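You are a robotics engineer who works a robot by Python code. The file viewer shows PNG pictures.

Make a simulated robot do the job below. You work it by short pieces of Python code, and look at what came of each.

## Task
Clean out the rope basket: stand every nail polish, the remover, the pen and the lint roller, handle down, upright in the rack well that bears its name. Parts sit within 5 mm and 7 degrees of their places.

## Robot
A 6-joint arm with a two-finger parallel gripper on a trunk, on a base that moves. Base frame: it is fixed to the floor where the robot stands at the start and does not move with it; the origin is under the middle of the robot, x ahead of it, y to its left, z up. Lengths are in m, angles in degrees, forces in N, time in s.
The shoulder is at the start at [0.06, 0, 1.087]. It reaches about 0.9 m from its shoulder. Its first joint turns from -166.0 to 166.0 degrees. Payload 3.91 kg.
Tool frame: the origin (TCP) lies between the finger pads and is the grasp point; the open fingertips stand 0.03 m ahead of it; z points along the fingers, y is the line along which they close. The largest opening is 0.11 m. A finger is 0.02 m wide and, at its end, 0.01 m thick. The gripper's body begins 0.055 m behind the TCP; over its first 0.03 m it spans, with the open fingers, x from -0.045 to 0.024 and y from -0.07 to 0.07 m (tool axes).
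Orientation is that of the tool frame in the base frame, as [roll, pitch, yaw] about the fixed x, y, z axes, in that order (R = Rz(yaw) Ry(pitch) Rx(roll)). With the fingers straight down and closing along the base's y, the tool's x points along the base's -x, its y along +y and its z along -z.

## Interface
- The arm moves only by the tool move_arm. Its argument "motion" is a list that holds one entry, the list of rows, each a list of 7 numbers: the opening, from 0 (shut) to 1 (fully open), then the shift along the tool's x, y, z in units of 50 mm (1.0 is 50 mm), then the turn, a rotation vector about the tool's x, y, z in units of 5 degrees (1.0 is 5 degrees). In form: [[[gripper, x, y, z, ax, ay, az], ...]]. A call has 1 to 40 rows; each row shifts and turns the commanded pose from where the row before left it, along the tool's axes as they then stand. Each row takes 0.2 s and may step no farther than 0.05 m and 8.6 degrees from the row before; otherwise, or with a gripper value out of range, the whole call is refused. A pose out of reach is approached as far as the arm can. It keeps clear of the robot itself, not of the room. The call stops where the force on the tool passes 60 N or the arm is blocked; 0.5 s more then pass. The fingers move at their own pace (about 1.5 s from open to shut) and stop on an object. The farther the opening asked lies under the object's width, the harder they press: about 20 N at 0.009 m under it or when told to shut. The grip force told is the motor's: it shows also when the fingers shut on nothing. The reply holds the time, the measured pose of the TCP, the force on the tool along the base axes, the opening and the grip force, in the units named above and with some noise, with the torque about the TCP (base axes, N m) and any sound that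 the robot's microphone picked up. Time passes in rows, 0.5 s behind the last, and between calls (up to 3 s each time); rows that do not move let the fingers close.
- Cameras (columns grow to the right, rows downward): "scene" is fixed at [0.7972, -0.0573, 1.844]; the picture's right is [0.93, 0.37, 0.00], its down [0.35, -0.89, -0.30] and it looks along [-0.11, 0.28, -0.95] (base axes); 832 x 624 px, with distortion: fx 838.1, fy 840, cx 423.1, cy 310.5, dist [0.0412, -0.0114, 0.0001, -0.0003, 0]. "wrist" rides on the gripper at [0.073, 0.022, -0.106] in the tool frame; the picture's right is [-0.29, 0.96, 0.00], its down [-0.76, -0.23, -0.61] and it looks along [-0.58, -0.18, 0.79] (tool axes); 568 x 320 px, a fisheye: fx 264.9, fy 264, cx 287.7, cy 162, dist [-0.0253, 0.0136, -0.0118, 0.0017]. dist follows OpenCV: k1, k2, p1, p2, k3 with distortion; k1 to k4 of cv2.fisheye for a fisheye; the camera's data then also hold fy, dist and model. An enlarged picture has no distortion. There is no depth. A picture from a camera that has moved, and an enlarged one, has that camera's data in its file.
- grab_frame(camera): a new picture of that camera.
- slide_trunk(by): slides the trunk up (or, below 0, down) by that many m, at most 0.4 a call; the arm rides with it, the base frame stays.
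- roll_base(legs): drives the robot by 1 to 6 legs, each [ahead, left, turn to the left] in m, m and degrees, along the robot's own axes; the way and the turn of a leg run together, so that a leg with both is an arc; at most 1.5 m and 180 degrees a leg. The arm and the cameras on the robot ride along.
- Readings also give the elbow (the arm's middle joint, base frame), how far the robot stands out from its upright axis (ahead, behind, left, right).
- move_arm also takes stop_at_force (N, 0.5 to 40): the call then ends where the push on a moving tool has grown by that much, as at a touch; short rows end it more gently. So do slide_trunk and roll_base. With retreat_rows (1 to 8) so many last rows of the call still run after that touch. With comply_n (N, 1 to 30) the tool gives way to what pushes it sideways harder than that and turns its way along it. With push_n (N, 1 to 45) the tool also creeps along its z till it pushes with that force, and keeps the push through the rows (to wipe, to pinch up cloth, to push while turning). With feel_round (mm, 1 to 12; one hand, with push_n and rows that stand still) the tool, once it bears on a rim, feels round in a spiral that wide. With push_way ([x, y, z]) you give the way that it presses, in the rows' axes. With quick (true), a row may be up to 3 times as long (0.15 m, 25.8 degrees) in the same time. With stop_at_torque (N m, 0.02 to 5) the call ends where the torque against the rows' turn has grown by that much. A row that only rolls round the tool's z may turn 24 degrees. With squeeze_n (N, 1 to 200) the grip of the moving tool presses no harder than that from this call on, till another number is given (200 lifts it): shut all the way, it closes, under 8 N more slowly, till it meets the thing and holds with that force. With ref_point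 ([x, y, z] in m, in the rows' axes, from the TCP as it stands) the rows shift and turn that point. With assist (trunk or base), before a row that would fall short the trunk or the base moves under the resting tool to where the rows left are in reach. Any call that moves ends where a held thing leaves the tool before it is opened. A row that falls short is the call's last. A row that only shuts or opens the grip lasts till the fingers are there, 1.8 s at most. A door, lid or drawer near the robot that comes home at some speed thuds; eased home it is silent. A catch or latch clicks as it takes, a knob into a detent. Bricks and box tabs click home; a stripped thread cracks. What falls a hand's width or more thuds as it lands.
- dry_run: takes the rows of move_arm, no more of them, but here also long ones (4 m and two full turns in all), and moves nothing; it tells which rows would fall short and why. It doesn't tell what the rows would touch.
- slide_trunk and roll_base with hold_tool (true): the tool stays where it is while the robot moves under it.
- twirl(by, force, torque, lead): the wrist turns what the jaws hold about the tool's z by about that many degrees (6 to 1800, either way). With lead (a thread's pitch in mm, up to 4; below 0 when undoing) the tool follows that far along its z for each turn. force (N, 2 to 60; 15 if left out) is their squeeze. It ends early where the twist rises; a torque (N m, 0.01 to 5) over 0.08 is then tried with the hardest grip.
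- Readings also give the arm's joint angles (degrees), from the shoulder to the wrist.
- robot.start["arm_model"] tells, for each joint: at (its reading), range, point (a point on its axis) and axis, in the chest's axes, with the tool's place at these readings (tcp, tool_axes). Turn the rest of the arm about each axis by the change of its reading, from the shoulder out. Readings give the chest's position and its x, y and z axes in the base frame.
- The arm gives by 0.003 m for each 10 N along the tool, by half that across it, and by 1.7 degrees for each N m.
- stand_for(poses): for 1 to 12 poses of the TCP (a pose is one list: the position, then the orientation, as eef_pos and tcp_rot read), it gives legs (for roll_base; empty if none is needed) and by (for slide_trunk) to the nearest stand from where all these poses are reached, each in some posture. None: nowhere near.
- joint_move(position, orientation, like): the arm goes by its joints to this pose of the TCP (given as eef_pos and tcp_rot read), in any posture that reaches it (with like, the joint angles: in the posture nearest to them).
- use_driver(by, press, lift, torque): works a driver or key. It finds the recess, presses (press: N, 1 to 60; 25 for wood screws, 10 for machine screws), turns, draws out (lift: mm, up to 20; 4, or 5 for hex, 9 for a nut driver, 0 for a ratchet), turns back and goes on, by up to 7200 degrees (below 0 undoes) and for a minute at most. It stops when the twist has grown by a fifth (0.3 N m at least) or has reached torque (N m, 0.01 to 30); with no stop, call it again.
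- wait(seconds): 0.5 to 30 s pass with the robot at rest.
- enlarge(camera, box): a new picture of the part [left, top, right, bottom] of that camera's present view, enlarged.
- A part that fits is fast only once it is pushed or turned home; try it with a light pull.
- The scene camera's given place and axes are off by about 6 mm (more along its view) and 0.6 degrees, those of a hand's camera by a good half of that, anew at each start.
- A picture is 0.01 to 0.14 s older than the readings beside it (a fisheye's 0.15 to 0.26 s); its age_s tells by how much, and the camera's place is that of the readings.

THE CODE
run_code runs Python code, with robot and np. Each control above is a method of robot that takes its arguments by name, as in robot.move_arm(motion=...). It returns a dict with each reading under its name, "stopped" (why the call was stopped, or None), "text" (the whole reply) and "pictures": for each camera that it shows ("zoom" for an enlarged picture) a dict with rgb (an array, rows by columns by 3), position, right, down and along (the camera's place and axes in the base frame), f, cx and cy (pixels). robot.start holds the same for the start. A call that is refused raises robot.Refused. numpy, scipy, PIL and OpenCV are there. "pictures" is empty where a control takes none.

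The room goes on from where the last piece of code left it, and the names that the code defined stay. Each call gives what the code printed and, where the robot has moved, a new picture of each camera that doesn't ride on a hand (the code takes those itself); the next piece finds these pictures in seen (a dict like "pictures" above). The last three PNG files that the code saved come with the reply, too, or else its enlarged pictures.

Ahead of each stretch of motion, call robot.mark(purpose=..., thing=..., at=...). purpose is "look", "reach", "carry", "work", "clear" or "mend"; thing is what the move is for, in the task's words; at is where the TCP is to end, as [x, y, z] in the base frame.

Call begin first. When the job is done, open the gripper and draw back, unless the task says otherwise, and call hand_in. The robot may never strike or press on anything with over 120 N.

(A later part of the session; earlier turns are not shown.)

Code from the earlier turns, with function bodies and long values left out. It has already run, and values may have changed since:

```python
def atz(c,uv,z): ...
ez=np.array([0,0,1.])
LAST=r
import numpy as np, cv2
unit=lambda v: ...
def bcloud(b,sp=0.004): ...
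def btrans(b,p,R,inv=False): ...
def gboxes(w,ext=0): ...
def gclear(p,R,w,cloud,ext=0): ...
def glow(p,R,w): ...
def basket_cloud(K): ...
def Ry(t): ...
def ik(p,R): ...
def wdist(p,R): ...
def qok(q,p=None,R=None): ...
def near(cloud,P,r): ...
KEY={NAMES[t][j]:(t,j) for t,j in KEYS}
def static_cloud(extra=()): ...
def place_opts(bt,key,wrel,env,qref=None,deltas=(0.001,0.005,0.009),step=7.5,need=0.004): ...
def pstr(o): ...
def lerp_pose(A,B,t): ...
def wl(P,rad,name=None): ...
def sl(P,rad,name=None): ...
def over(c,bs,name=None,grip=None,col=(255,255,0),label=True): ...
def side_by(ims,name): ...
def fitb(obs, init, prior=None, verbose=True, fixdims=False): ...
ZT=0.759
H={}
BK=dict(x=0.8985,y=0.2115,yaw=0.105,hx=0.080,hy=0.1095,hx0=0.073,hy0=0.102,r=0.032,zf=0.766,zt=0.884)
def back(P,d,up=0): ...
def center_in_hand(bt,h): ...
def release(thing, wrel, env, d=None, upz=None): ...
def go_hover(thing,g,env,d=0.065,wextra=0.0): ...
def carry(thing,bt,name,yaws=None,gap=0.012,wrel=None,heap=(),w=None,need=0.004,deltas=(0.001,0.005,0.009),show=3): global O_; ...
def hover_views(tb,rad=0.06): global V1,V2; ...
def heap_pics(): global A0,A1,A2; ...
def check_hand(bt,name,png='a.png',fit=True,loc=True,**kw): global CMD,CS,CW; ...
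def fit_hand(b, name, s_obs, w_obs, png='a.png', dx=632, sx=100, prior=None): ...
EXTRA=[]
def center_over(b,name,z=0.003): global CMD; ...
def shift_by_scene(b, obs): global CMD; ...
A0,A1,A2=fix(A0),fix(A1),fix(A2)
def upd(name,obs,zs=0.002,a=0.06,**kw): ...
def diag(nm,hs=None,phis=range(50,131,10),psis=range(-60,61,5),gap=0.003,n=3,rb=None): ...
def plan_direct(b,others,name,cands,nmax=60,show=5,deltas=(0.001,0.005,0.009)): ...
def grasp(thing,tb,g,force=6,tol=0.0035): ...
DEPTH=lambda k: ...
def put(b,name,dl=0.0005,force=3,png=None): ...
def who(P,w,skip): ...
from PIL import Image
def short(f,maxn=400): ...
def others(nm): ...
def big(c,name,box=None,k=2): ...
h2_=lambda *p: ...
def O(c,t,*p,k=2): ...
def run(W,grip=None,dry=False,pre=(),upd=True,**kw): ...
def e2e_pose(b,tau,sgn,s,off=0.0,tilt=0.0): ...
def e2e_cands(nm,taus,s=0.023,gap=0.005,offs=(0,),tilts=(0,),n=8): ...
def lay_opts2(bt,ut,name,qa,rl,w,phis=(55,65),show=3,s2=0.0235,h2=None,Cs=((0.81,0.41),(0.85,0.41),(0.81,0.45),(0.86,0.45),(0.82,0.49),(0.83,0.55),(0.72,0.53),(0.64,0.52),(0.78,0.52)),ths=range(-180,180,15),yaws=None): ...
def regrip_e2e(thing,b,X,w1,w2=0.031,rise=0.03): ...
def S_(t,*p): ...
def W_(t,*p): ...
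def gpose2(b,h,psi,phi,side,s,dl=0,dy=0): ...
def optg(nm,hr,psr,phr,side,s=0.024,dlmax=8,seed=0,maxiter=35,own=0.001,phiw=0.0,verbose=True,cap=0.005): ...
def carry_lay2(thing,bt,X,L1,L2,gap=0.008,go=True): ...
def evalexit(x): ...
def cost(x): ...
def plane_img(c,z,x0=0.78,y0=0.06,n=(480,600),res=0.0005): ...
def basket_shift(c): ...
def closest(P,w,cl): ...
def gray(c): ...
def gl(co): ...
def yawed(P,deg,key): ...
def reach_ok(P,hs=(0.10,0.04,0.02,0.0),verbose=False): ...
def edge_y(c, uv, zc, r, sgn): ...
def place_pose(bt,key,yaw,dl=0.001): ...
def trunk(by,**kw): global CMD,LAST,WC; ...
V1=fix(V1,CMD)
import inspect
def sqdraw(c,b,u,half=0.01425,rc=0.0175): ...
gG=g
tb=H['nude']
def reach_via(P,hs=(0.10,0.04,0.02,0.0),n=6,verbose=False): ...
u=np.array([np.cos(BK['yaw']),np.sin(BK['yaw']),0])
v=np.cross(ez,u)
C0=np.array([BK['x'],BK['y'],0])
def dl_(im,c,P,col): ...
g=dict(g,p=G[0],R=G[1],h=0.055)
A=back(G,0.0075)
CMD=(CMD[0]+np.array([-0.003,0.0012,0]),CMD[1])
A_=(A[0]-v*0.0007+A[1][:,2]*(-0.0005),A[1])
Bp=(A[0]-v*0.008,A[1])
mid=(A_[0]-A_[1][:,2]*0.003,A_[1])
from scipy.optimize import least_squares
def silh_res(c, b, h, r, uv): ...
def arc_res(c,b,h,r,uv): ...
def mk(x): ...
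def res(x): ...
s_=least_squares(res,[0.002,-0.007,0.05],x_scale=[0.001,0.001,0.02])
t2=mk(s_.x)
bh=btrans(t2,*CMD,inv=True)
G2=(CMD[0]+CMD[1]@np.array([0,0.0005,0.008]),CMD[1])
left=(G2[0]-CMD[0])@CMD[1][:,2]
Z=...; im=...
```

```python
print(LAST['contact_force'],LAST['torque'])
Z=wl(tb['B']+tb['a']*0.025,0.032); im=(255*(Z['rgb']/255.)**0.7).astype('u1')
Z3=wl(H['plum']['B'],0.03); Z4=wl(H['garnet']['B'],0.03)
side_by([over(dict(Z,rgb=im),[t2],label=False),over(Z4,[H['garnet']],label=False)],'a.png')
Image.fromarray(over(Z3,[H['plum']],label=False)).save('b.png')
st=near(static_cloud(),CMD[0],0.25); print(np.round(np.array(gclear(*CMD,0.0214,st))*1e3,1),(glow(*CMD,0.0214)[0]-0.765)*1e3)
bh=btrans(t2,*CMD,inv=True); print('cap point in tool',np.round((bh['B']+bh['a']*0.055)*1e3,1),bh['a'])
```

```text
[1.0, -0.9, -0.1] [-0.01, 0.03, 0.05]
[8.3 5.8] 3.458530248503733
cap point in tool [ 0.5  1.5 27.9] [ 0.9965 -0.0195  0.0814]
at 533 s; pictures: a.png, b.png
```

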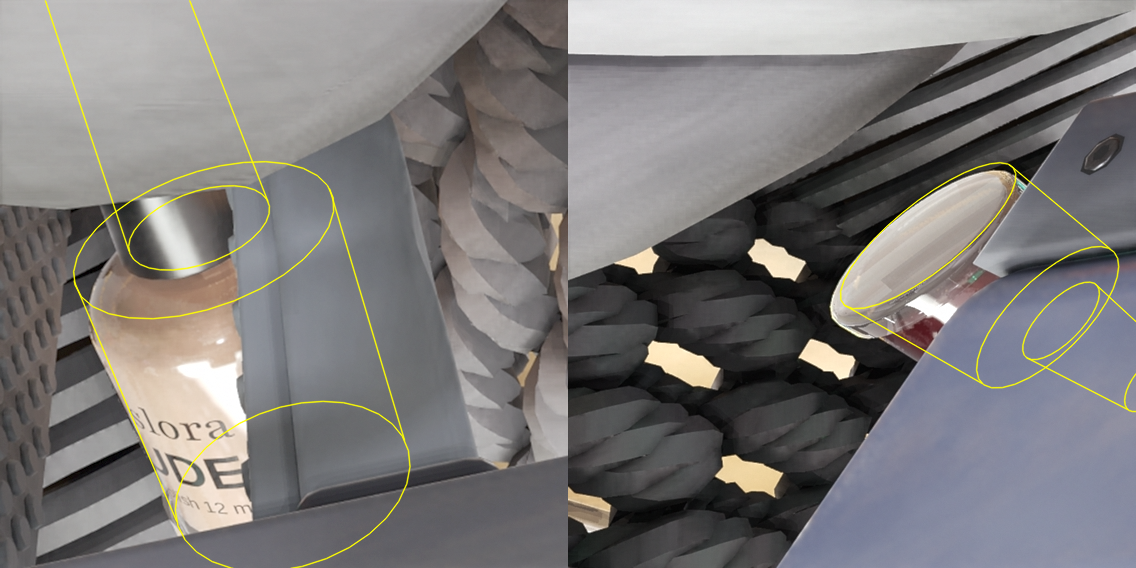

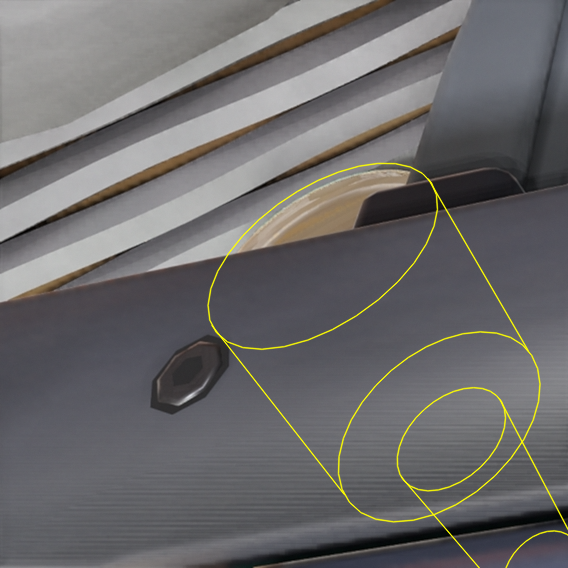

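```python
run([CMD],0.0)
print(LAST['width'],LAST['gripper_force'])
t3=dict(t2); t3['B']=t2['B']+np.array([0.001,-0.001,0.0008])
bt=center_in_hand(btrans(t3,*CMD,inv=True),0.055); print(bt['B'],bt['a'],bt['B']+bt['a']*0.055)
Z=wl(tb['B']+tb['a']*0.025,0.032); im=(255*(Z['rgb']/255.)**0.7).astype('u1')
Image.fromarray(over(dict(Z,rgb=im),[btrans(bt,*CMD)],label=False)).save('a.png')
```

```text
t 533.3 stop: None | p [0.8576, 0.2734, 0.8058] F [-0.6, 0.8, 1.2] w 0.0149 gf 19.6 q [-1, 75, 51, 27, 65, -19] cz 1.084
    mean force: [-0.31, -0.11, 0.38]
    dev mm [-0.2  0.   0.3] deg [-0.01  0.02  0.01]
0.0149 19.6
[-0.0552  0.      0.0222] [0.9967 0.     0.0816] [-0.0004  0.      0.0267]
at 533 s; pictures: scene, a.png
```

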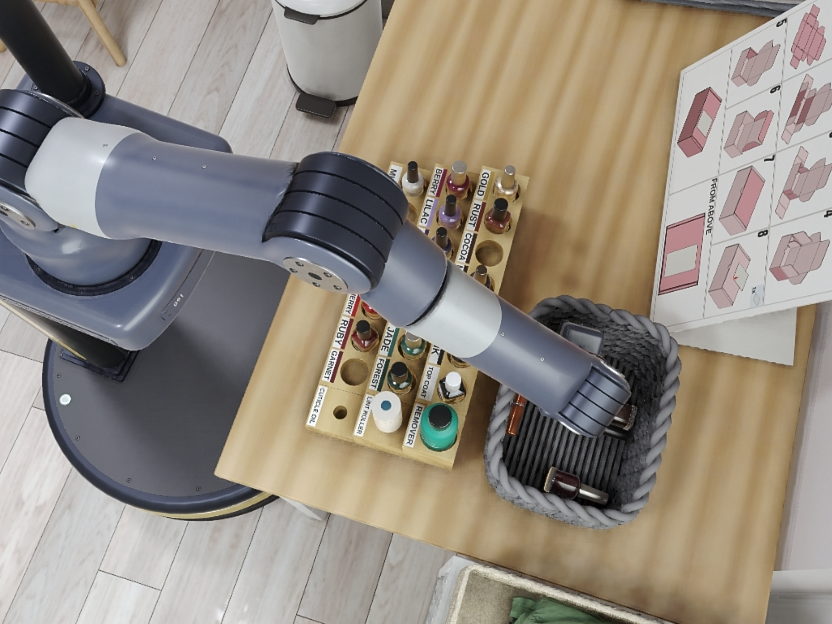

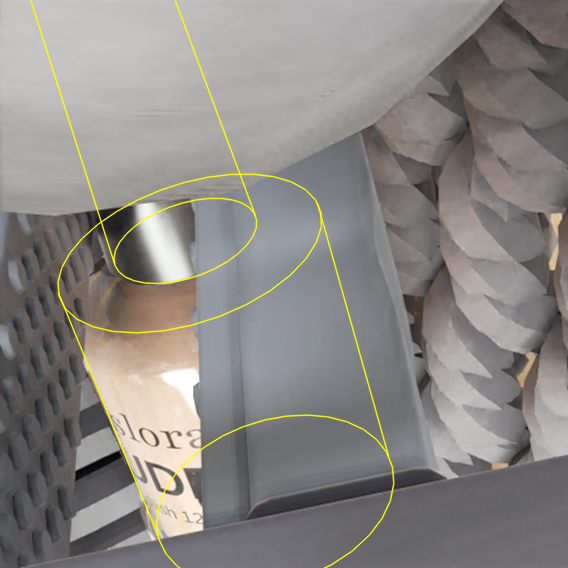

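```python
H.pop('nude')
r=carry('nail polish NUDE',bt,'NUDE',gap=0.010,yaws=(-17,-9),deltas=(0.001,),heap=list(H.values()))
print(r)
if r: b=check_hand(bt,'NUDE',fit=False)
```

```text
no placing
False
at 533 s; pictures: none, as the robot has not moved
```

```python
env=static_cloud(EXTRA)
for yaw in (0,-7.5,-15,-22.5):
    P=place_pose(bt,KEY['NUDE'],yaw,0.001); q=ik(*P)
    c=gclear(*P,0.023,near(env,P[0],0.35))
    print(yaw,np.round(q),'clear',np.round(np.array(c)*1e3,1),'low',np.round((np.array(glow(*P,0.023))-ZT)*1e3,1),'wd %.3f'%wdist(*P),qok(q,*P), reach_via(P))
import dis
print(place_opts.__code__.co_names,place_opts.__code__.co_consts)
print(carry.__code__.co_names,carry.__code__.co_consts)
os_=place_opts(bt,KEY['NUDE'],0.023,env)
for o in os_[:8]: print(pstr(o))
```

```text
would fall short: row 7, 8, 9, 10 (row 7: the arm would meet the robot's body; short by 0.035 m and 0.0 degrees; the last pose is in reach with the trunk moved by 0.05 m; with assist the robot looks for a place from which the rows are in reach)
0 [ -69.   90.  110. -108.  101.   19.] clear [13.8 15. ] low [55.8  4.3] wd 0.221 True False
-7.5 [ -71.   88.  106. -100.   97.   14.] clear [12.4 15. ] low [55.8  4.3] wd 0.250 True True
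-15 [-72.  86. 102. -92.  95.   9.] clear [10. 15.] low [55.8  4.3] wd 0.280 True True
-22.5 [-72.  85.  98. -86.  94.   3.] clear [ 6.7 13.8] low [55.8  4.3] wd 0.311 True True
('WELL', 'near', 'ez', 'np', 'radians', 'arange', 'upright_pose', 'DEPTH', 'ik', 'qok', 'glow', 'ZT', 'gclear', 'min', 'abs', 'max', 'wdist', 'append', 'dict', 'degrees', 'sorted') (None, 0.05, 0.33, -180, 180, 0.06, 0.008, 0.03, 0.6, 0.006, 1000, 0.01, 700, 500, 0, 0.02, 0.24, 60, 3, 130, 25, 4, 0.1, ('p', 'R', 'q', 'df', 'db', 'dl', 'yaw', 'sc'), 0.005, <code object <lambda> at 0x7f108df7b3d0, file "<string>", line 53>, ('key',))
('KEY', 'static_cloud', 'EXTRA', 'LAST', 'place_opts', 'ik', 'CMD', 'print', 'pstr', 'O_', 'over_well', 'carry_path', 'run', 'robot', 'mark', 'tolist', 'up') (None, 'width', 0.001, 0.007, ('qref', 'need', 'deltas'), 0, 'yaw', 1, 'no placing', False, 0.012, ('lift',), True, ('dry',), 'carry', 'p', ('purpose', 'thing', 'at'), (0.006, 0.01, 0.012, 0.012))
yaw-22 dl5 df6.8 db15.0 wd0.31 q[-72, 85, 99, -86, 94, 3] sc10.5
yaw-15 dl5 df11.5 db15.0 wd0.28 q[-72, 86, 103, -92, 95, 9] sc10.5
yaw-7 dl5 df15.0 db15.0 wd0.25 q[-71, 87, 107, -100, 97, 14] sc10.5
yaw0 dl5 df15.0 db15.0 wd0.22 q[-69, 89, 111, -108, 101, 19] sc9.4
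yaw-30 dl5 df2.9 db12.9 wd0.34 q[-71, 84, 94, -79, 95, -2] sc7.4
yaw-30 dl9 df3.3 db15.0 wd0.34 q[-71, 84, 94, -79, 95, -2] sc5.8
at 533 s; pictures: scene
```

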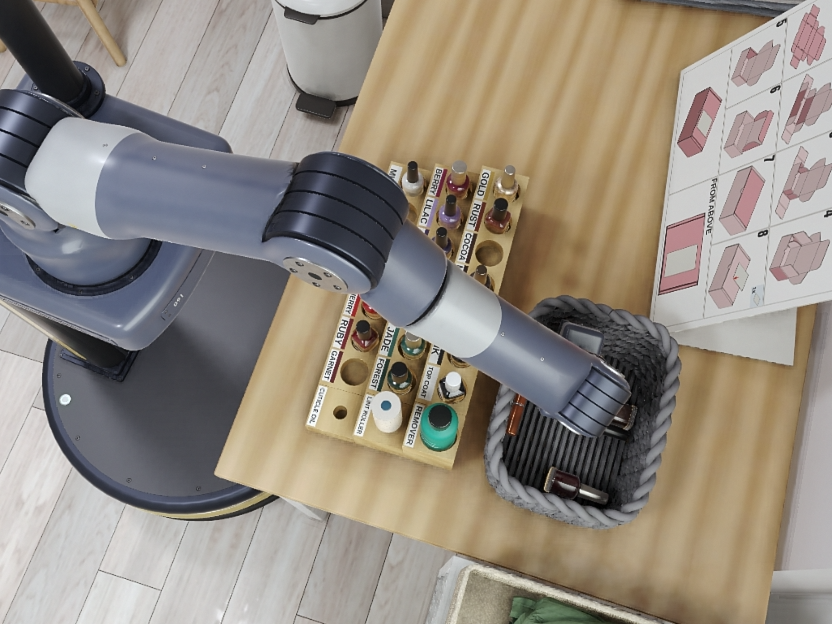

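```python
Sx=sl([0.53,0.3,0.759],0.2)
Image.fromarray(Sx['rgb']).save('a.png')
S=sl([0.7,0.25,0.759],0.38)
def tpt(uv):
    c=robot.grab_frame(camera='scene')['pictures']['scene']; return c
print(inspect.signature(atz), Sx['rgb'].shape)
```

```text
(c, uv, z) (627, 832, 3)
at 533 s; pictures: a.png
```

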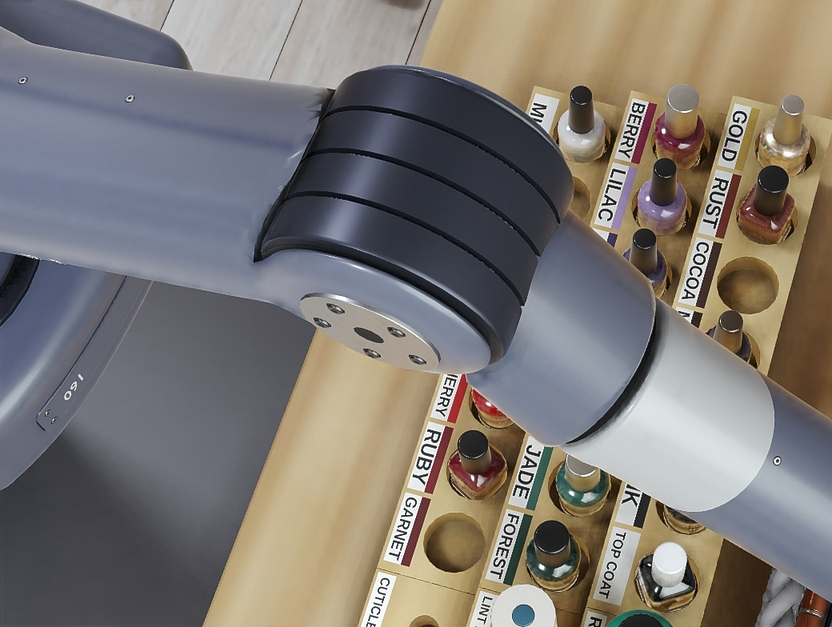

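```python
E1=atz(Sx,np.array([441.,2]),ZT); E2=atz(Sx,np.array([204.,624]),ZT); print(E1,E2)
xs,ys=np.meshgrid(np.arange(0.44,0.60,0.003),np.arange(-0.03,0.60,0.003)); xe=E2[0]+(ys-E2[1])*(E1[0]-E2[0])/(E1[1]-E2[1])
TAB=np.c_[xs[xs>xe],ys[xs>xe],np.full((xs>xe).sum(),ZT)].astype('f4')
for yaw in (-7.5,-15,-22.5):
    P=place_pose(bt,KEY['NUDE'],yaw,0.0005); print(yaw,np.round(np.array(gclear(*P,0.023,TAB))*1e3,1))
```

```text
[0.4577 0.5123 0.759 ] [0.4929 0.0698 0.759 ]
-7.5 [15. 15.]
-15 [15. 15.]
-22.5 [15.  14.2]
at 533 s; pictures: none, as the robot has not moved
```

```python
r=carry('nail polish NUDE',bt,'NUDE',gap=0.010,yaws=(-17,-9),deltas=(0.005,),heap=list(H.values()))
print(r)
if r: b=check_hand(bt,'NUDE',fit=False)
```

```text
yaw-15 dl5 df11.5 db15.0 wd0.28 q[-72, 86, 103, -92, 95, 9] sc8.1
rows 30 clear finger 10.9@0.00 body 6.0@0.00 held 9.2@0.99 arm 34.6@1.00 badq 0
dry 30 every row is in reach
t 540.8 stop: None | p [0.5691, 0.3985, 0.8551] F [-0.3, 0.7, -0.9] w 0.0149 gf 20.2 q [-72, 82, 106, -93, 95, 8] cz 1.0857
    dev mm [ 0.9 -1.3 -1.8] deg [-0.24 -0.15 -0.15]
True
labels 2 cost 0.4 hand-cmd [-1.2  0.1 -1.1] hand-meas [-1.2  0.2 -1. ] sd [1.  1.2 1. ]
foot off well [-0.2 -1.4  7.3] lean 0.3
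at 541 s; pictures: scene, a.png
```

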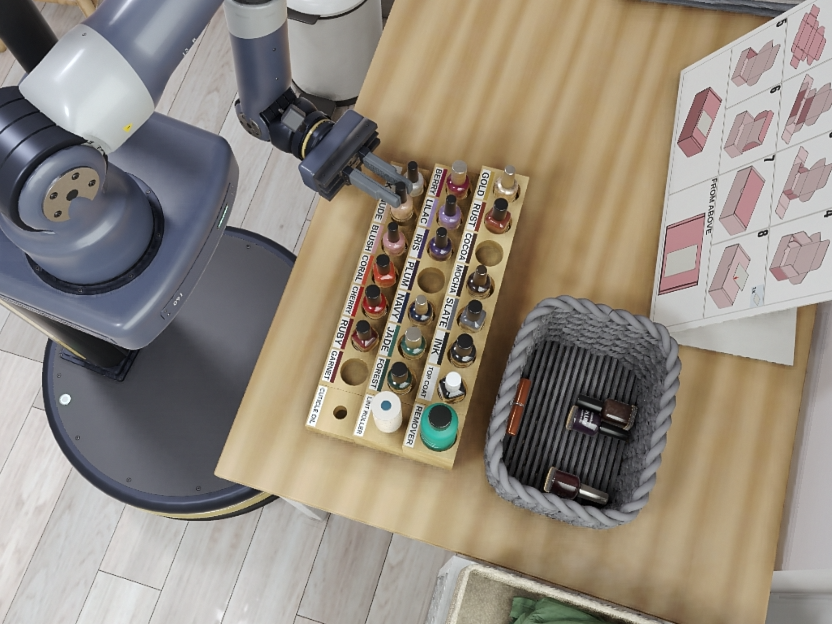

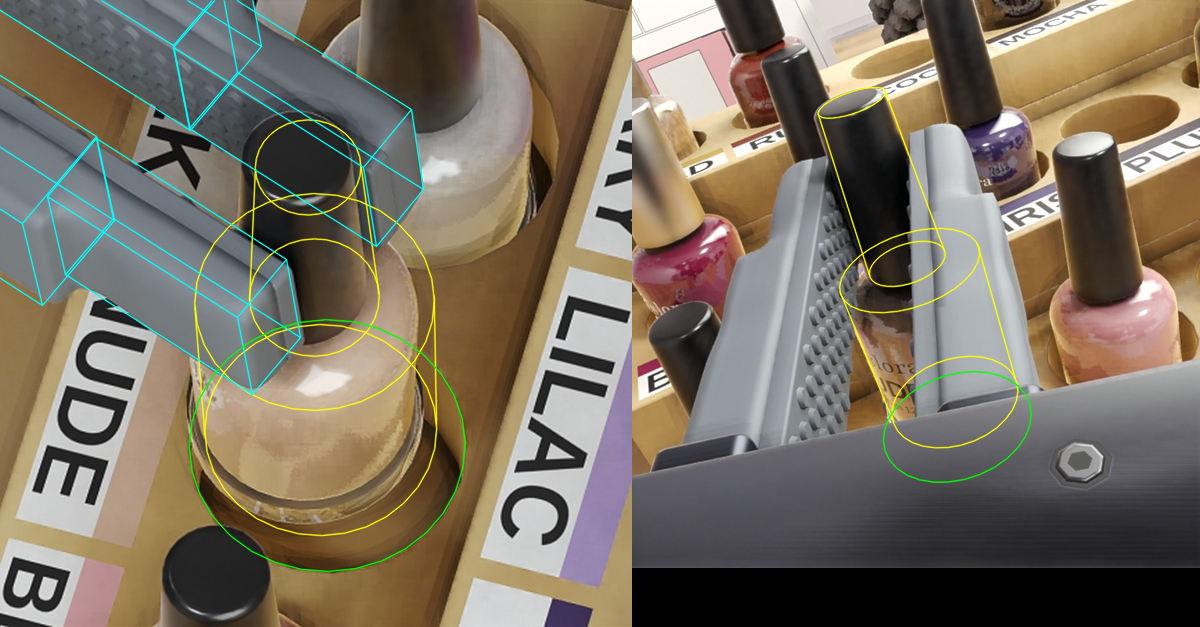

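```python
b=fit_hand(b,'NUDE',[('c1',(298,157)),('cs',(243,200),(359,205)),('b0a',(192,425),(230,497),(308,524),(385,494),(423,415))],[('c1',(853,102)),('cs',(825,135),(895,113))],prior=dict(rb=0.0005,L=0.001))
```

```text
nude B[0.592  0.3917 0.8011] T[0.5928 0.3913 0.8763] elev89 L75.2 rb15.2 hb38.0 rc8.5/6.6 hc39.3 cost 0.9 sdB [0.4 0.6 1.2] sda [0.5 0.4]
foot off well [-2.4 -0.7  8. ] lean 0.7
at 541 s; pictures: a.png
```

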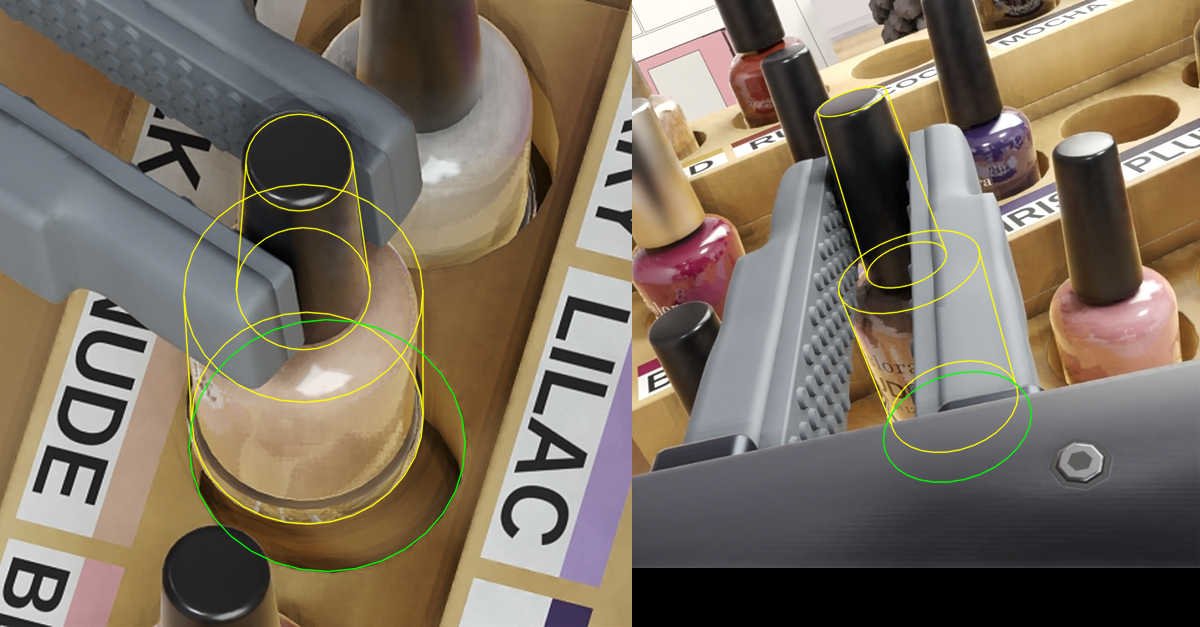

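```python
ok,bt=put(b,'NUDE',png='a.png'); print(ok)
heap_pics()
```

```text
t 542.6 stop: None | p [0.5707, 0.4001, 0.8294] F [0.0, -0.7, -0.2] w 0.0149 gf 20.1 q [-72, 86, 102, -93, 96, 9] cz 1.0857
    dev mm [1.  0.1 1. ] deg [0.31 0.15 0.06]
foot [  0.    0.  -17.5]
True
at 543 s; pictures: scene, a.png, b.png, c.png
```

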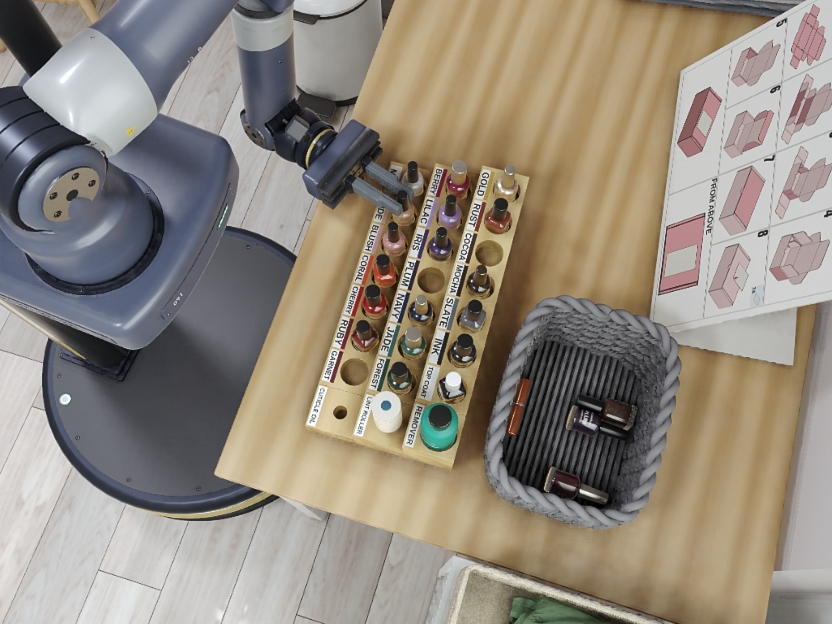

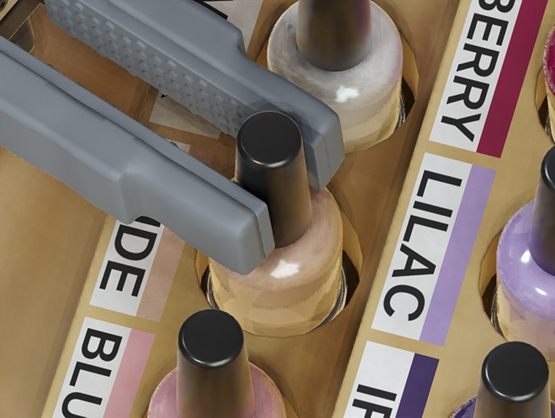

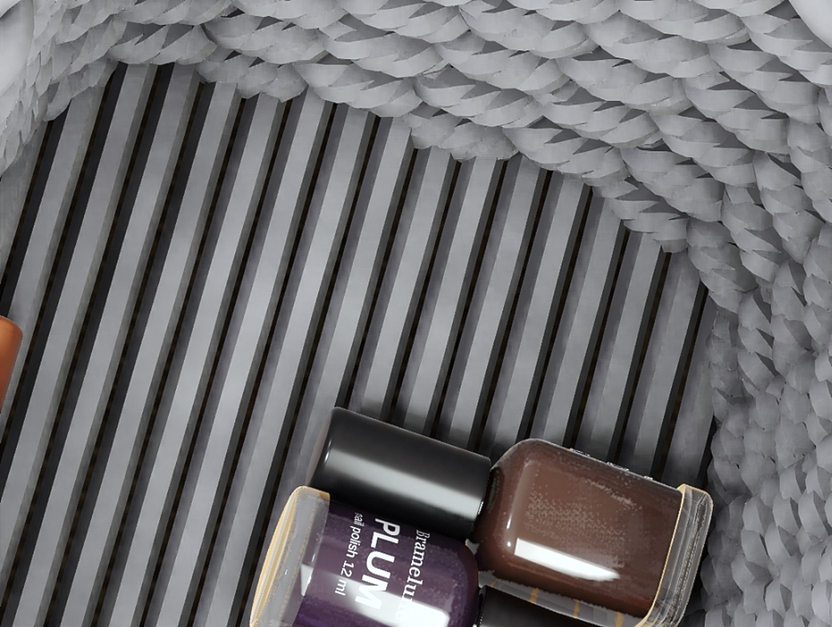

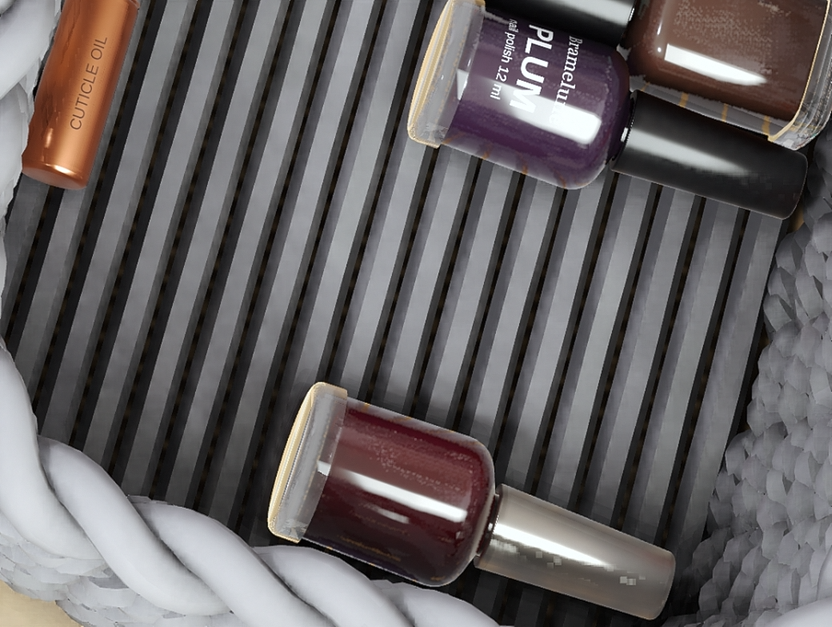

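```python
def loc(p): return np.round(np.array([(p-C0)@u,(p-C0)@v])*1e3,1)
for c,pts in ((A1,[(20,168),(48,120),(112,62),(170,62),(240,97),(285,101),(330,103),(400,117),(420,150),(500,160),(585,183),(670,252),(712,315),(708,440)]),(A2,[(778,235),(765,300),(740,390),(708,500),(690,580),(672,612),(5,345),(10,210)])):
    print([loc(atz(c,np.array(p,float),0.766)).tolist() for p in pts])
for k,b_ in H.items(): print(k,loc(b_['B']),loc(b_['B']+b_['a']*b_['L']))
bc_=basket_cloud(BK); 
for z in (0.77,0.78,0.79,0.81,0.85,0.88):
    s=bc_[np.abs(bc_[:,2]-z)<0.003]; l=np.c_[(s-C0)@u,(s-C0)@v]; print(z,np.abs(l[np.abs(l[:,0])<0.02][:,1]).min() if len(s) else None,np.abs(l[np.abs(l[:,1])<0.02][:,0]).min() if len(s) else None)
```

```text
[[-69.4, 70.5], [-66.5, 81.9], [-57.0, 97.5], [-45.8, 100.9], [-30.4, 97.7], [-21.5, 99.5], [-12.6, 101.8], [1.6, 103.0], [7.1, 97.4], [23.0, 100.0], [40.5, 100.2], [60.0, 91.1], [70.8, 80.8], [75.3, 55.6]]
[[73.2, -6.2], [73.5, -19.7], [72.6, -38.7], [71.2, -61.6], [71.2, -77.8], [69.1, -84.8], [-69.8, -72.0], [-75.8, -45.6]]
garnet [-10.9 -79.4] [ 64.7 -82.3]
plum [-3.1  3.6] [72.5  1.2]
cocoa [74.6 25.3] [ 0.5 27.8]
pen [-69.4 -38.4] [-67.8  36.7]
0.77 0.10620081650620827 0.07817210615289047
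0.78 0.10640162782683658 0.07834424101187148
0.79 0.10680327206178288 0.07868849765596497
0.81 None None
0.85 0.10840982939375068 0.08006555064876578
0.88 0.10949998894510188 0.08099997326646888
at 543 s; pictures: none, as the robot has not moved
```

```python
def nearest_part(P,w,cloud,k=1):
    c=near(cloud,P[0],0.22); idx=np.arange(len(c))
    while len(idx)>1:
        h1,h2=idx[:len(idx)//2],idx[len(idx)//2:]
        idx=h1 if gclear(*P,w,c[h1])[k]<=gclear(*P,w,c[h2])[k] else h2
    pt=c[idx[0]]; return np.round(pt,3),np.round(P[1].T@(pt-P[0])*1e3,1),round(gclear(*P,w,c[idx])[k]*1e3,1)
print('nude touch',nearest_part((np.array([0.857,0.273,0.8045]),g['R']),0.0214,bc_))
print('garnet',nearest_part((gG['p'],gG['R']),0.021,bc_))
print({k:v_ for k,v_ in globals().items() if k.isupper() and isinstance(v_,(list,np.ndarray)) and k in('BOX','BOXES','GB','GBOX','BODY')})
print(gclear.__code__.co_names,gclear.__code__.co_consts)
```

```text
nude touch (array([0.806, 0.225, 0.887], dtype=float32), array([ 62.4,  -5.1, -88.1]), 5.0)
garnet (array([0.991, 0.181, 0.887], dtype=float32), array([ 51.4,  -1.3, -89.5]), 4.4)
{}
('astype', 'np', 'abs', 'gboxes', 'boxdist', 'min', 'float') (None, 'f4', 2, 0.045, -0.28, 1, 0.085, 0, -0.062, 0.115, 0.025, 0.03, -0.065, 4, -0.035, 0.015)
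at 543 s; pictures: none, as the robot has not moved
```

```python
print(gboxes(0.02))
def basket_real():
    pts=[]
    for z in np.arange(0.767,0.887,0.004):
        t=(z-0.765)/0.122; hx=0.0755+t*0.0045; hy=0.1015+t*0.0065; r=0.032
        s=[]
        for sx,sy,a0 in((1,1,0),(-1,1,90),(-1,-1,180),(1,-1,270)):
            for a_ in np.arange(0,90.1,6): s.append([sx*(hx-r)+r*np.cos(np.radians(a0+a_)),sy*(hy-r)+r*np.sin(np.radians(a0+a_))])
        for x in np.arange(-(hx-r),hx-r,0.003): s+=[[x,hy],[x,-hy]]
        for y in np.arange(-(hy-r),hy-r,0.003): s+=[[hx,y],[-hx,y]]
        s=np.array(s); pts.append(C0+s[:,:1]*u+s[:,1:]*v+ez*z)
    return np.vstack(pts).astype('f4')
BR=basket_real(); RIM=bc_[bc_[:,2]>0.86]
tb=H['garnet']
for h in (0.048,0.050,0.053):
  for phi in (92,94,96):
    G=gpose2(tb,h,24,phi,-1,0.0255,-2,0); G2=(G[0]+v*0.004,G[1])
    bt_=center_in_hand(btrans(tb,*G,True),h); P=place_pose(bt_,KEY['GARNET'],42,0.001)
    print(h,phi,'A',np.round(np.array(gclear(*back(G,0.007),0.0185,BR))*1e3,1),'G2',np.round(np.array(gclear(*G2,0.0215,BR))*1e3,1),'rim',round(gclear(*G2,0.0215,RIM)[1]*1e3,1),'own',round(gclear(*G,0.0215,bcloud(tb).astype('f4'))[0]*1e3,1),'floor',round((glow(*G2,0.0215)[0]-0.765)*1e3,1),np.round(ik(*G)),'place',np.round(np.array(gclear(*P,0.023,near(env,P[0],0.35)))*1e3,1),np.round(gclear(*P,0.023,TAB)[1]*1e3,1))
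```

```text
(array([[ 0.    ,  0.015 ,  0.015 ],
       [ 0.    , -0.015 ,  0.015 ],
       [ 0.    ,  0.0175, -0.025 ],
       [ 0.    , -0.0175, -0.025 ],
       [ 0.    ,  0.    , -0.0595],
       [ 0.    ,  0.    , -0.081 ],
       [-0.033 ,  0.    , -0.0885],
       [ 0.    ,  0.    , -0.1835],
       [ 0.    ,  0.    , -0.1835],
       [ 0.    ,  0.    , -0.1835],
       [ 0.0775,  0.0225, -0.1145],
       [ 0.055 ,  0.02  , -0.1275]], dtype=float32), array([[0.01  , 0.005 , 0.015 ],
       [0.01  , 0.005 , 0.015 ],
       [0.0105, 0.0075, 0.025 ],
       [0.0105, 0.0075, 0.025 ],
       [0.021 , 0.026 , 0.0105],
       [0.025 , 0.057 , 0.026 ],
       [0.013 , 0.018 , 0.0185],
       [0.045 , 0.025 , 0.0765],
       [0.025 , 0.045 , 0.0765],
       [0.036 , 0.036 , 0.0765],
       [0.0225, 0.0245, 0.0225],
       [0.025 , 0.02  , 0.0175]], dtype=float32))
0.048 92 A [4.7 7.1] G2 [4.2 7.2] rim 2.0 own 1.3 floor 1.8 [  -4.   83.   32.  -27.   66. -166.] place [8.  3.1] 13.6
0.048 94 A [4.8 8.7] G2 [4.4 9.3] rim 3.6 own 0.9 floor 1.5 [  -4.   82.   35.  -27.   62. -165.] place [7.8 0.2] 7.0
0.048 96 A [4.9 9.9] G2 [4.6 8.5] rim 4.9 own 0.5 floor 1.2 [  -4.   80.   39.  -29.   59. -164.] place [ 7.6 -2.8] 0.6
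0.05 92 A [4.4 6.3] G2 [3.9 5.7] rim 3.3 own 2.1 floor 1.8 [  -4.   84.   31.  -26.   66. -167.] place [7.9 5.1] 15.0
0.05 94 A [4.5 8. ] G2 [4.1 8.6] rim 3.5 own 2.1 floor 1.4 [  -4.   82.   35.  -27.   63. -166.] place [7.7 2.2] 9.0
0.05 96 A [4.6 9.4] G2 [4.4 9.4] rim 4.7 own 2.1 floor 1.1 [  -4.   81.   38.  -28.   59. -164.] place [ 7.5 -0.8] 2.4
0.053 92 A [3.8 4.7] G2 [3.3 4.4] rim 3.5 own 2.4 floor 1.7 [  -4.   84.   30.  -26.   67. -167.] place [7.9 8.1] 15.0
0.053 94 A [3.9 6.8] G2 [3.6 7.2] rim 3.9 own 2.4 floor 1.4 [  -4.   83.   33.  -27.   63. -166.] place [7.6 5.2] 12.0
0.053 96 A [4.  8.5] G2 [3.8 8.8] rim 4.4 own 2.4 floor 1.1 [  -4.   81.   37.  -28.   60. -165.] place [7.3 2.2] 5.4
at 543 s; pictures: none, as the robot has not moved
```

```python
G=gpose2(tb,0.053,24,93.5,-1,0.0255,-2,0)
g=dict(gG,p=G[0],R=G[1],w=0.0188,h=0.053,s=0.0255,q=ik(*G))
release('nail polish NUDE',0.023,static_cloud())
go_hover('nail polish GARNET',g,static_cloud(list(H.values())),d=0.06)
hover_views(tb,0.05)
```

```text
draw back (0.0, 0.045) [ 3.8  4.1  4.9  7.7 15. ]
t 544.6 stop: None | p [0.5702, 0.3996, 0.8749] F [0.1, -0.5, 0.7] w 0.0229 gf 0.0 q [-72, 79, 108, -93, 96, 6] cz 1.0857
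    dev mm [0.8 0.5 1.7] deg [-0.14 -0.03  0.08]
rows 20 clear finger 15.0@0.00 body 15.0@0.00 held 15.0@0.00 arm 36.4@0.00 badq 0
dry 20 every row is in reach
t 549.6 stop: None | p [0.9389, 0.1691, 0.8585] F [0.5, 0.0, 0.2] w 0.0187 gf 0.0 q [-6, 76, 37, -26, 68, -166] cz 1.0841
    dev mm [-1.3  0.8  0.5] deg [ 0.15 -0.03  0.15]
at 550 s; pictures: scene, a.png
```

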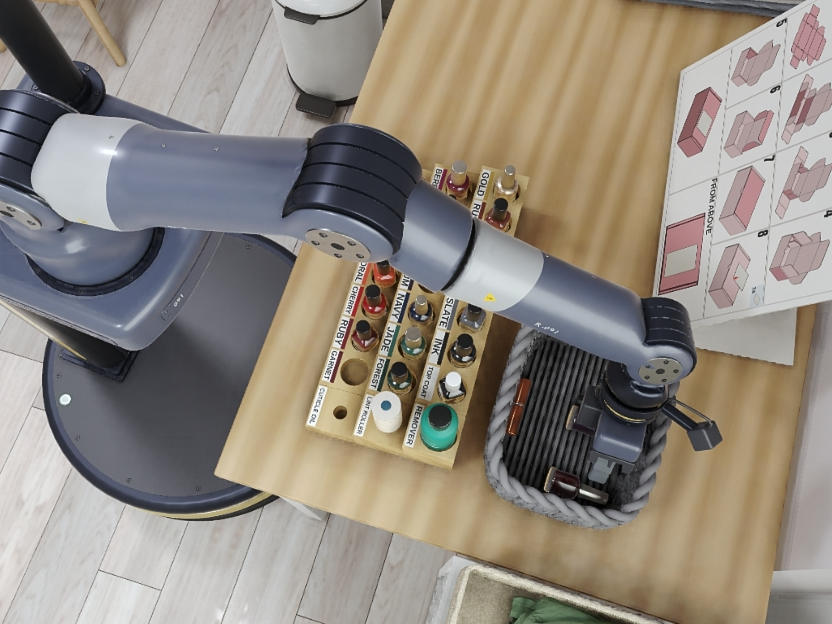

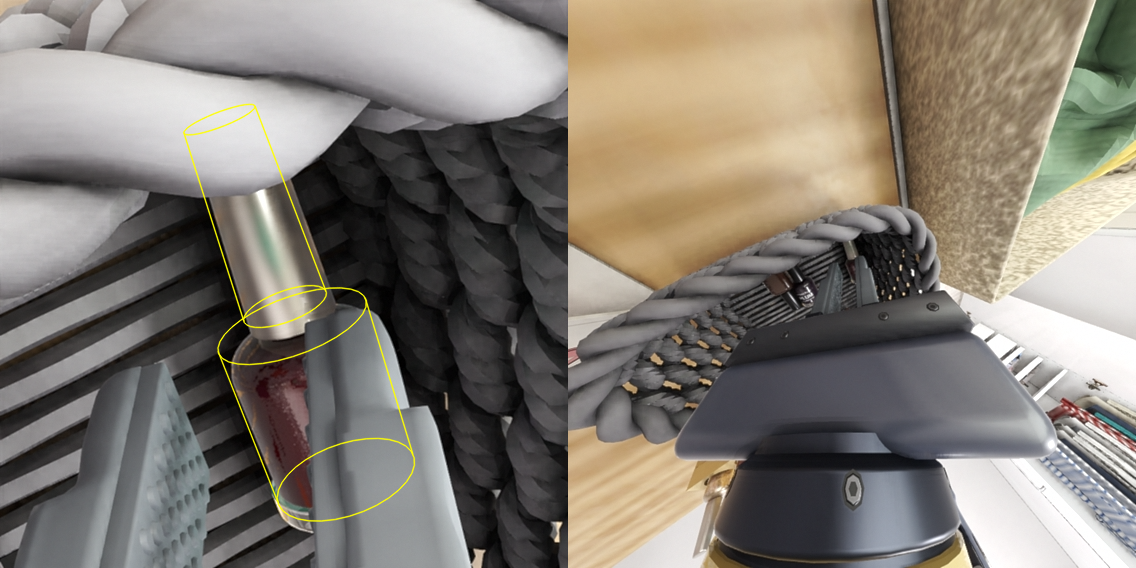

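```python
Zs=sl([0.935,0.148,0.81],0.04)
Image.fromarray(over(Zs,[tb],label=False,grip=(CMD[0],CMD[1],0.0187))).save('b.png')
Z3=wl(H['plum']['B']+H['plum']['a']*0.035+np.array([0,0.012,0]),0.05)
Image.fromarray(over(Z3,[H['plum'],H['cocoa']],label=False)).save('c.png')
print(V1['position'],CMD[0],[loc(atz(V1,np.array(p,float),0.766)) for p in((322,185),(345,240),(352,290))])
```

```text
[1.0048 0.1893 0.9653] [0.9395 0.1681 0.858 ] [array([  41.9, -100.8]), array([  29.7, -101.6]), array([ 19.4, -99.5])]
at 550 s; pictures: b.png, c.png
```

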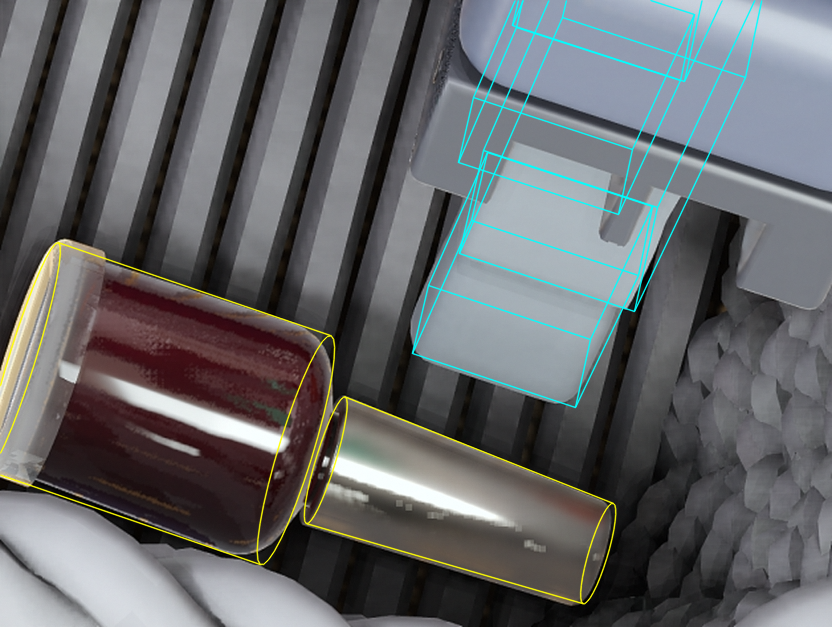

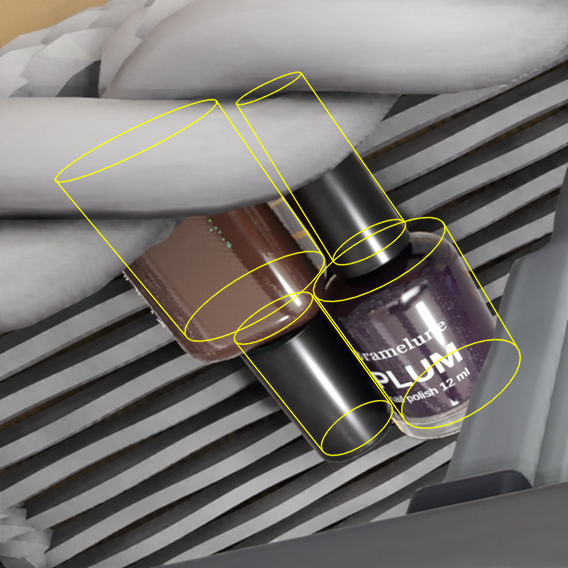

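```python
tb=dict(tb); tb['B']=tb['B']+np.array([-0.0008,-0.0004,0.0015]); H['garnet']=tb
G=gpose2(tb,0.053,24,93.5,-1,0.025,-2,0)
A=back(G,0.007); Bp=(A[0]+v*0.0055,A[1])
robot.mark(purpose='reach',thing='nail polish GARNET',at=(G[0]+v*0.0045).tolist())
run([back(G,0.028)],0.0188/0.11)
run([back(G,0.018),back(G,0.011),A,lerp_pose(A,Bp,0.5),Bp],0.0188/0.11,stop_at_force=3)
Zs=sl([0.935,0.138,0.79],0.04); Z=wl(tb['B']+tb['a']*0.03,0.035)
side_by([over(Zs,[tb],label=False,grip=(CMD[0],CMD[1],0.0187)),over(Z,[tb],label=False)],'a.png')
```

```text
t 550.3 stop: None | p [0.9412, 0.1536, 0.8309] F [0.4, 0.8, 0.4] w 0.0187 gf 0.1 q [-5, 79, 36, -27, 65, -166] cz 1.0841
    dev mm [-0.4 -1.   1.4] deg [ 0.09 -0.05  0.14]
t 551.8 stop: stopped in row 4: the force on the tool changed by as much as was asked; the commanded pose now lies on the row's line, as far along as the tool got | p [0.9445, 0.148, 0.8137] F [-0.8, 0.2, 0.0] w 0.0187 gf 0.1 q [-4, 81, 34, -27, 65, -166] cz 1.084
    stopped in row 4: the force on the tool changed by as much as was asked; the commanded pose now lies on the row's line, as far along as the tool got
   !! dev mm [ 0.7 -3.9  2.6] deg [ 0.14 -0.09  0.2 ]
at 552 s; pictures: scene, a.png
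```

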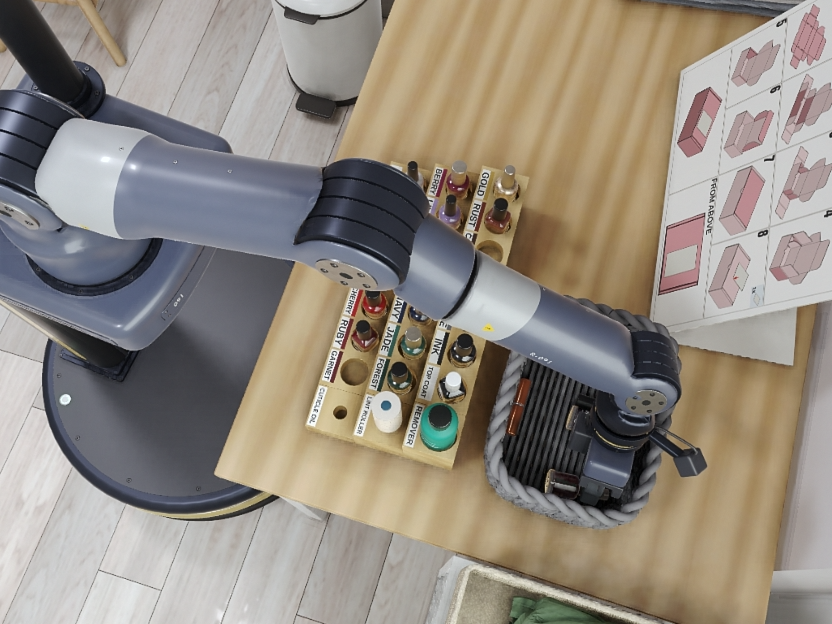

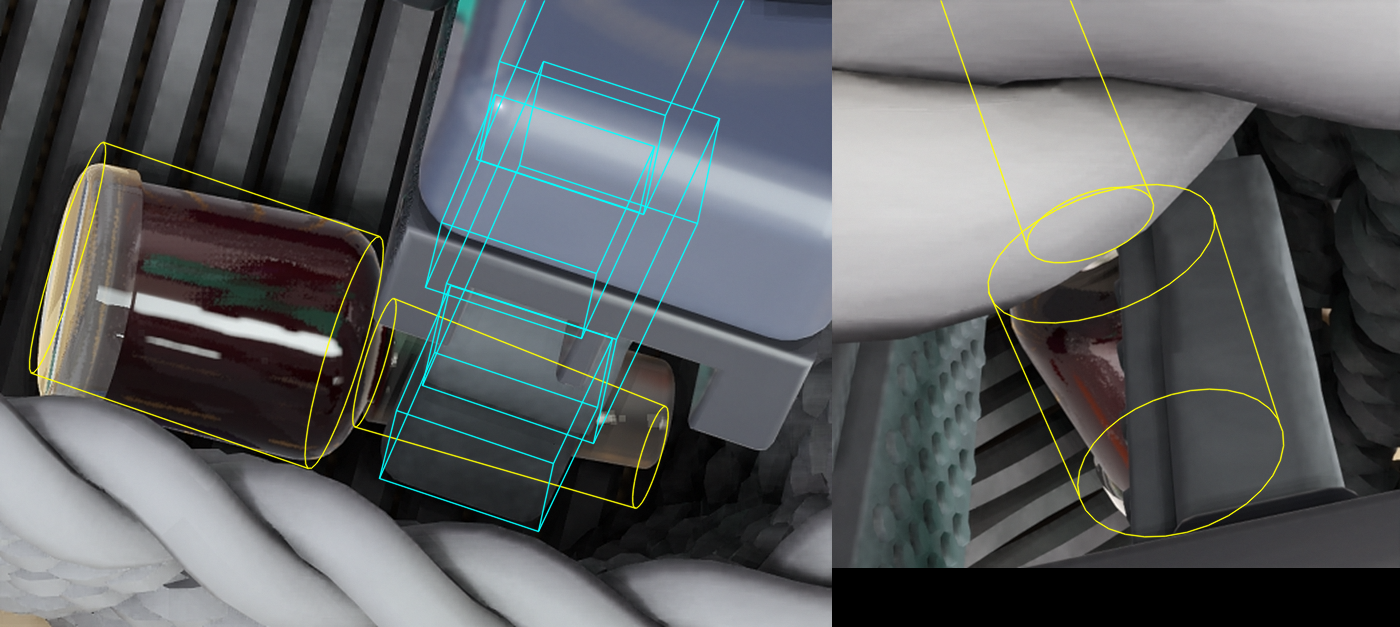

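```python
obs=[(Zs,'c1',(661,415)),(Zs,'b0',(68,282)),(Zs,'bs',(290,210),(262,455))]
t2=fitb(obs,tb,dict(z=(0.7812,0.001),L=0.001,a=0.3),fixdims=True)
bh=btrans(t2,*CMD,inv=True); print('cap point in tool',np.round((bh['B']+bh['a']*0.053)*1e3,1),bh['a'])
side_by([over(Zs,[t2],label=False,grip=(CMD[0],CMD[1],0.0187)),over(Z,[t2],label=False)],'a.png')
print(A[0],CMD[0],LAST['torque'],gclear(*CMD,0.0187,RIM),gclear(*CMD,0.0187,BR))
Zc=sl([1.0,0.17,0.9],0.05); Image.fromarray(Zc['rgb']).save('b.png')
```

```text
garnet B[0.8942 0.1266 0.7819] T[0.9687 0.139  0.7791] elev-2 L75.6 rb15.0 hb36.0 rc8.3/6.5 hc39.9 cost 0.5 sdB [0.8 0.5 2. ] sda [1.  5.6]
cap point in tool [-0.1 -2.7 34.9] [ 0.9879 -0.1497  0.0407]
[0.9437 0.1453 0.8103] [0.944  0.1469 0.8129] [0.0, -0.02, 0.0] (0.015, 0.011384233832359314) (0.005174775142222643, 0.008502514101564884)
at 552 s; pictures: a.png, b.png
```

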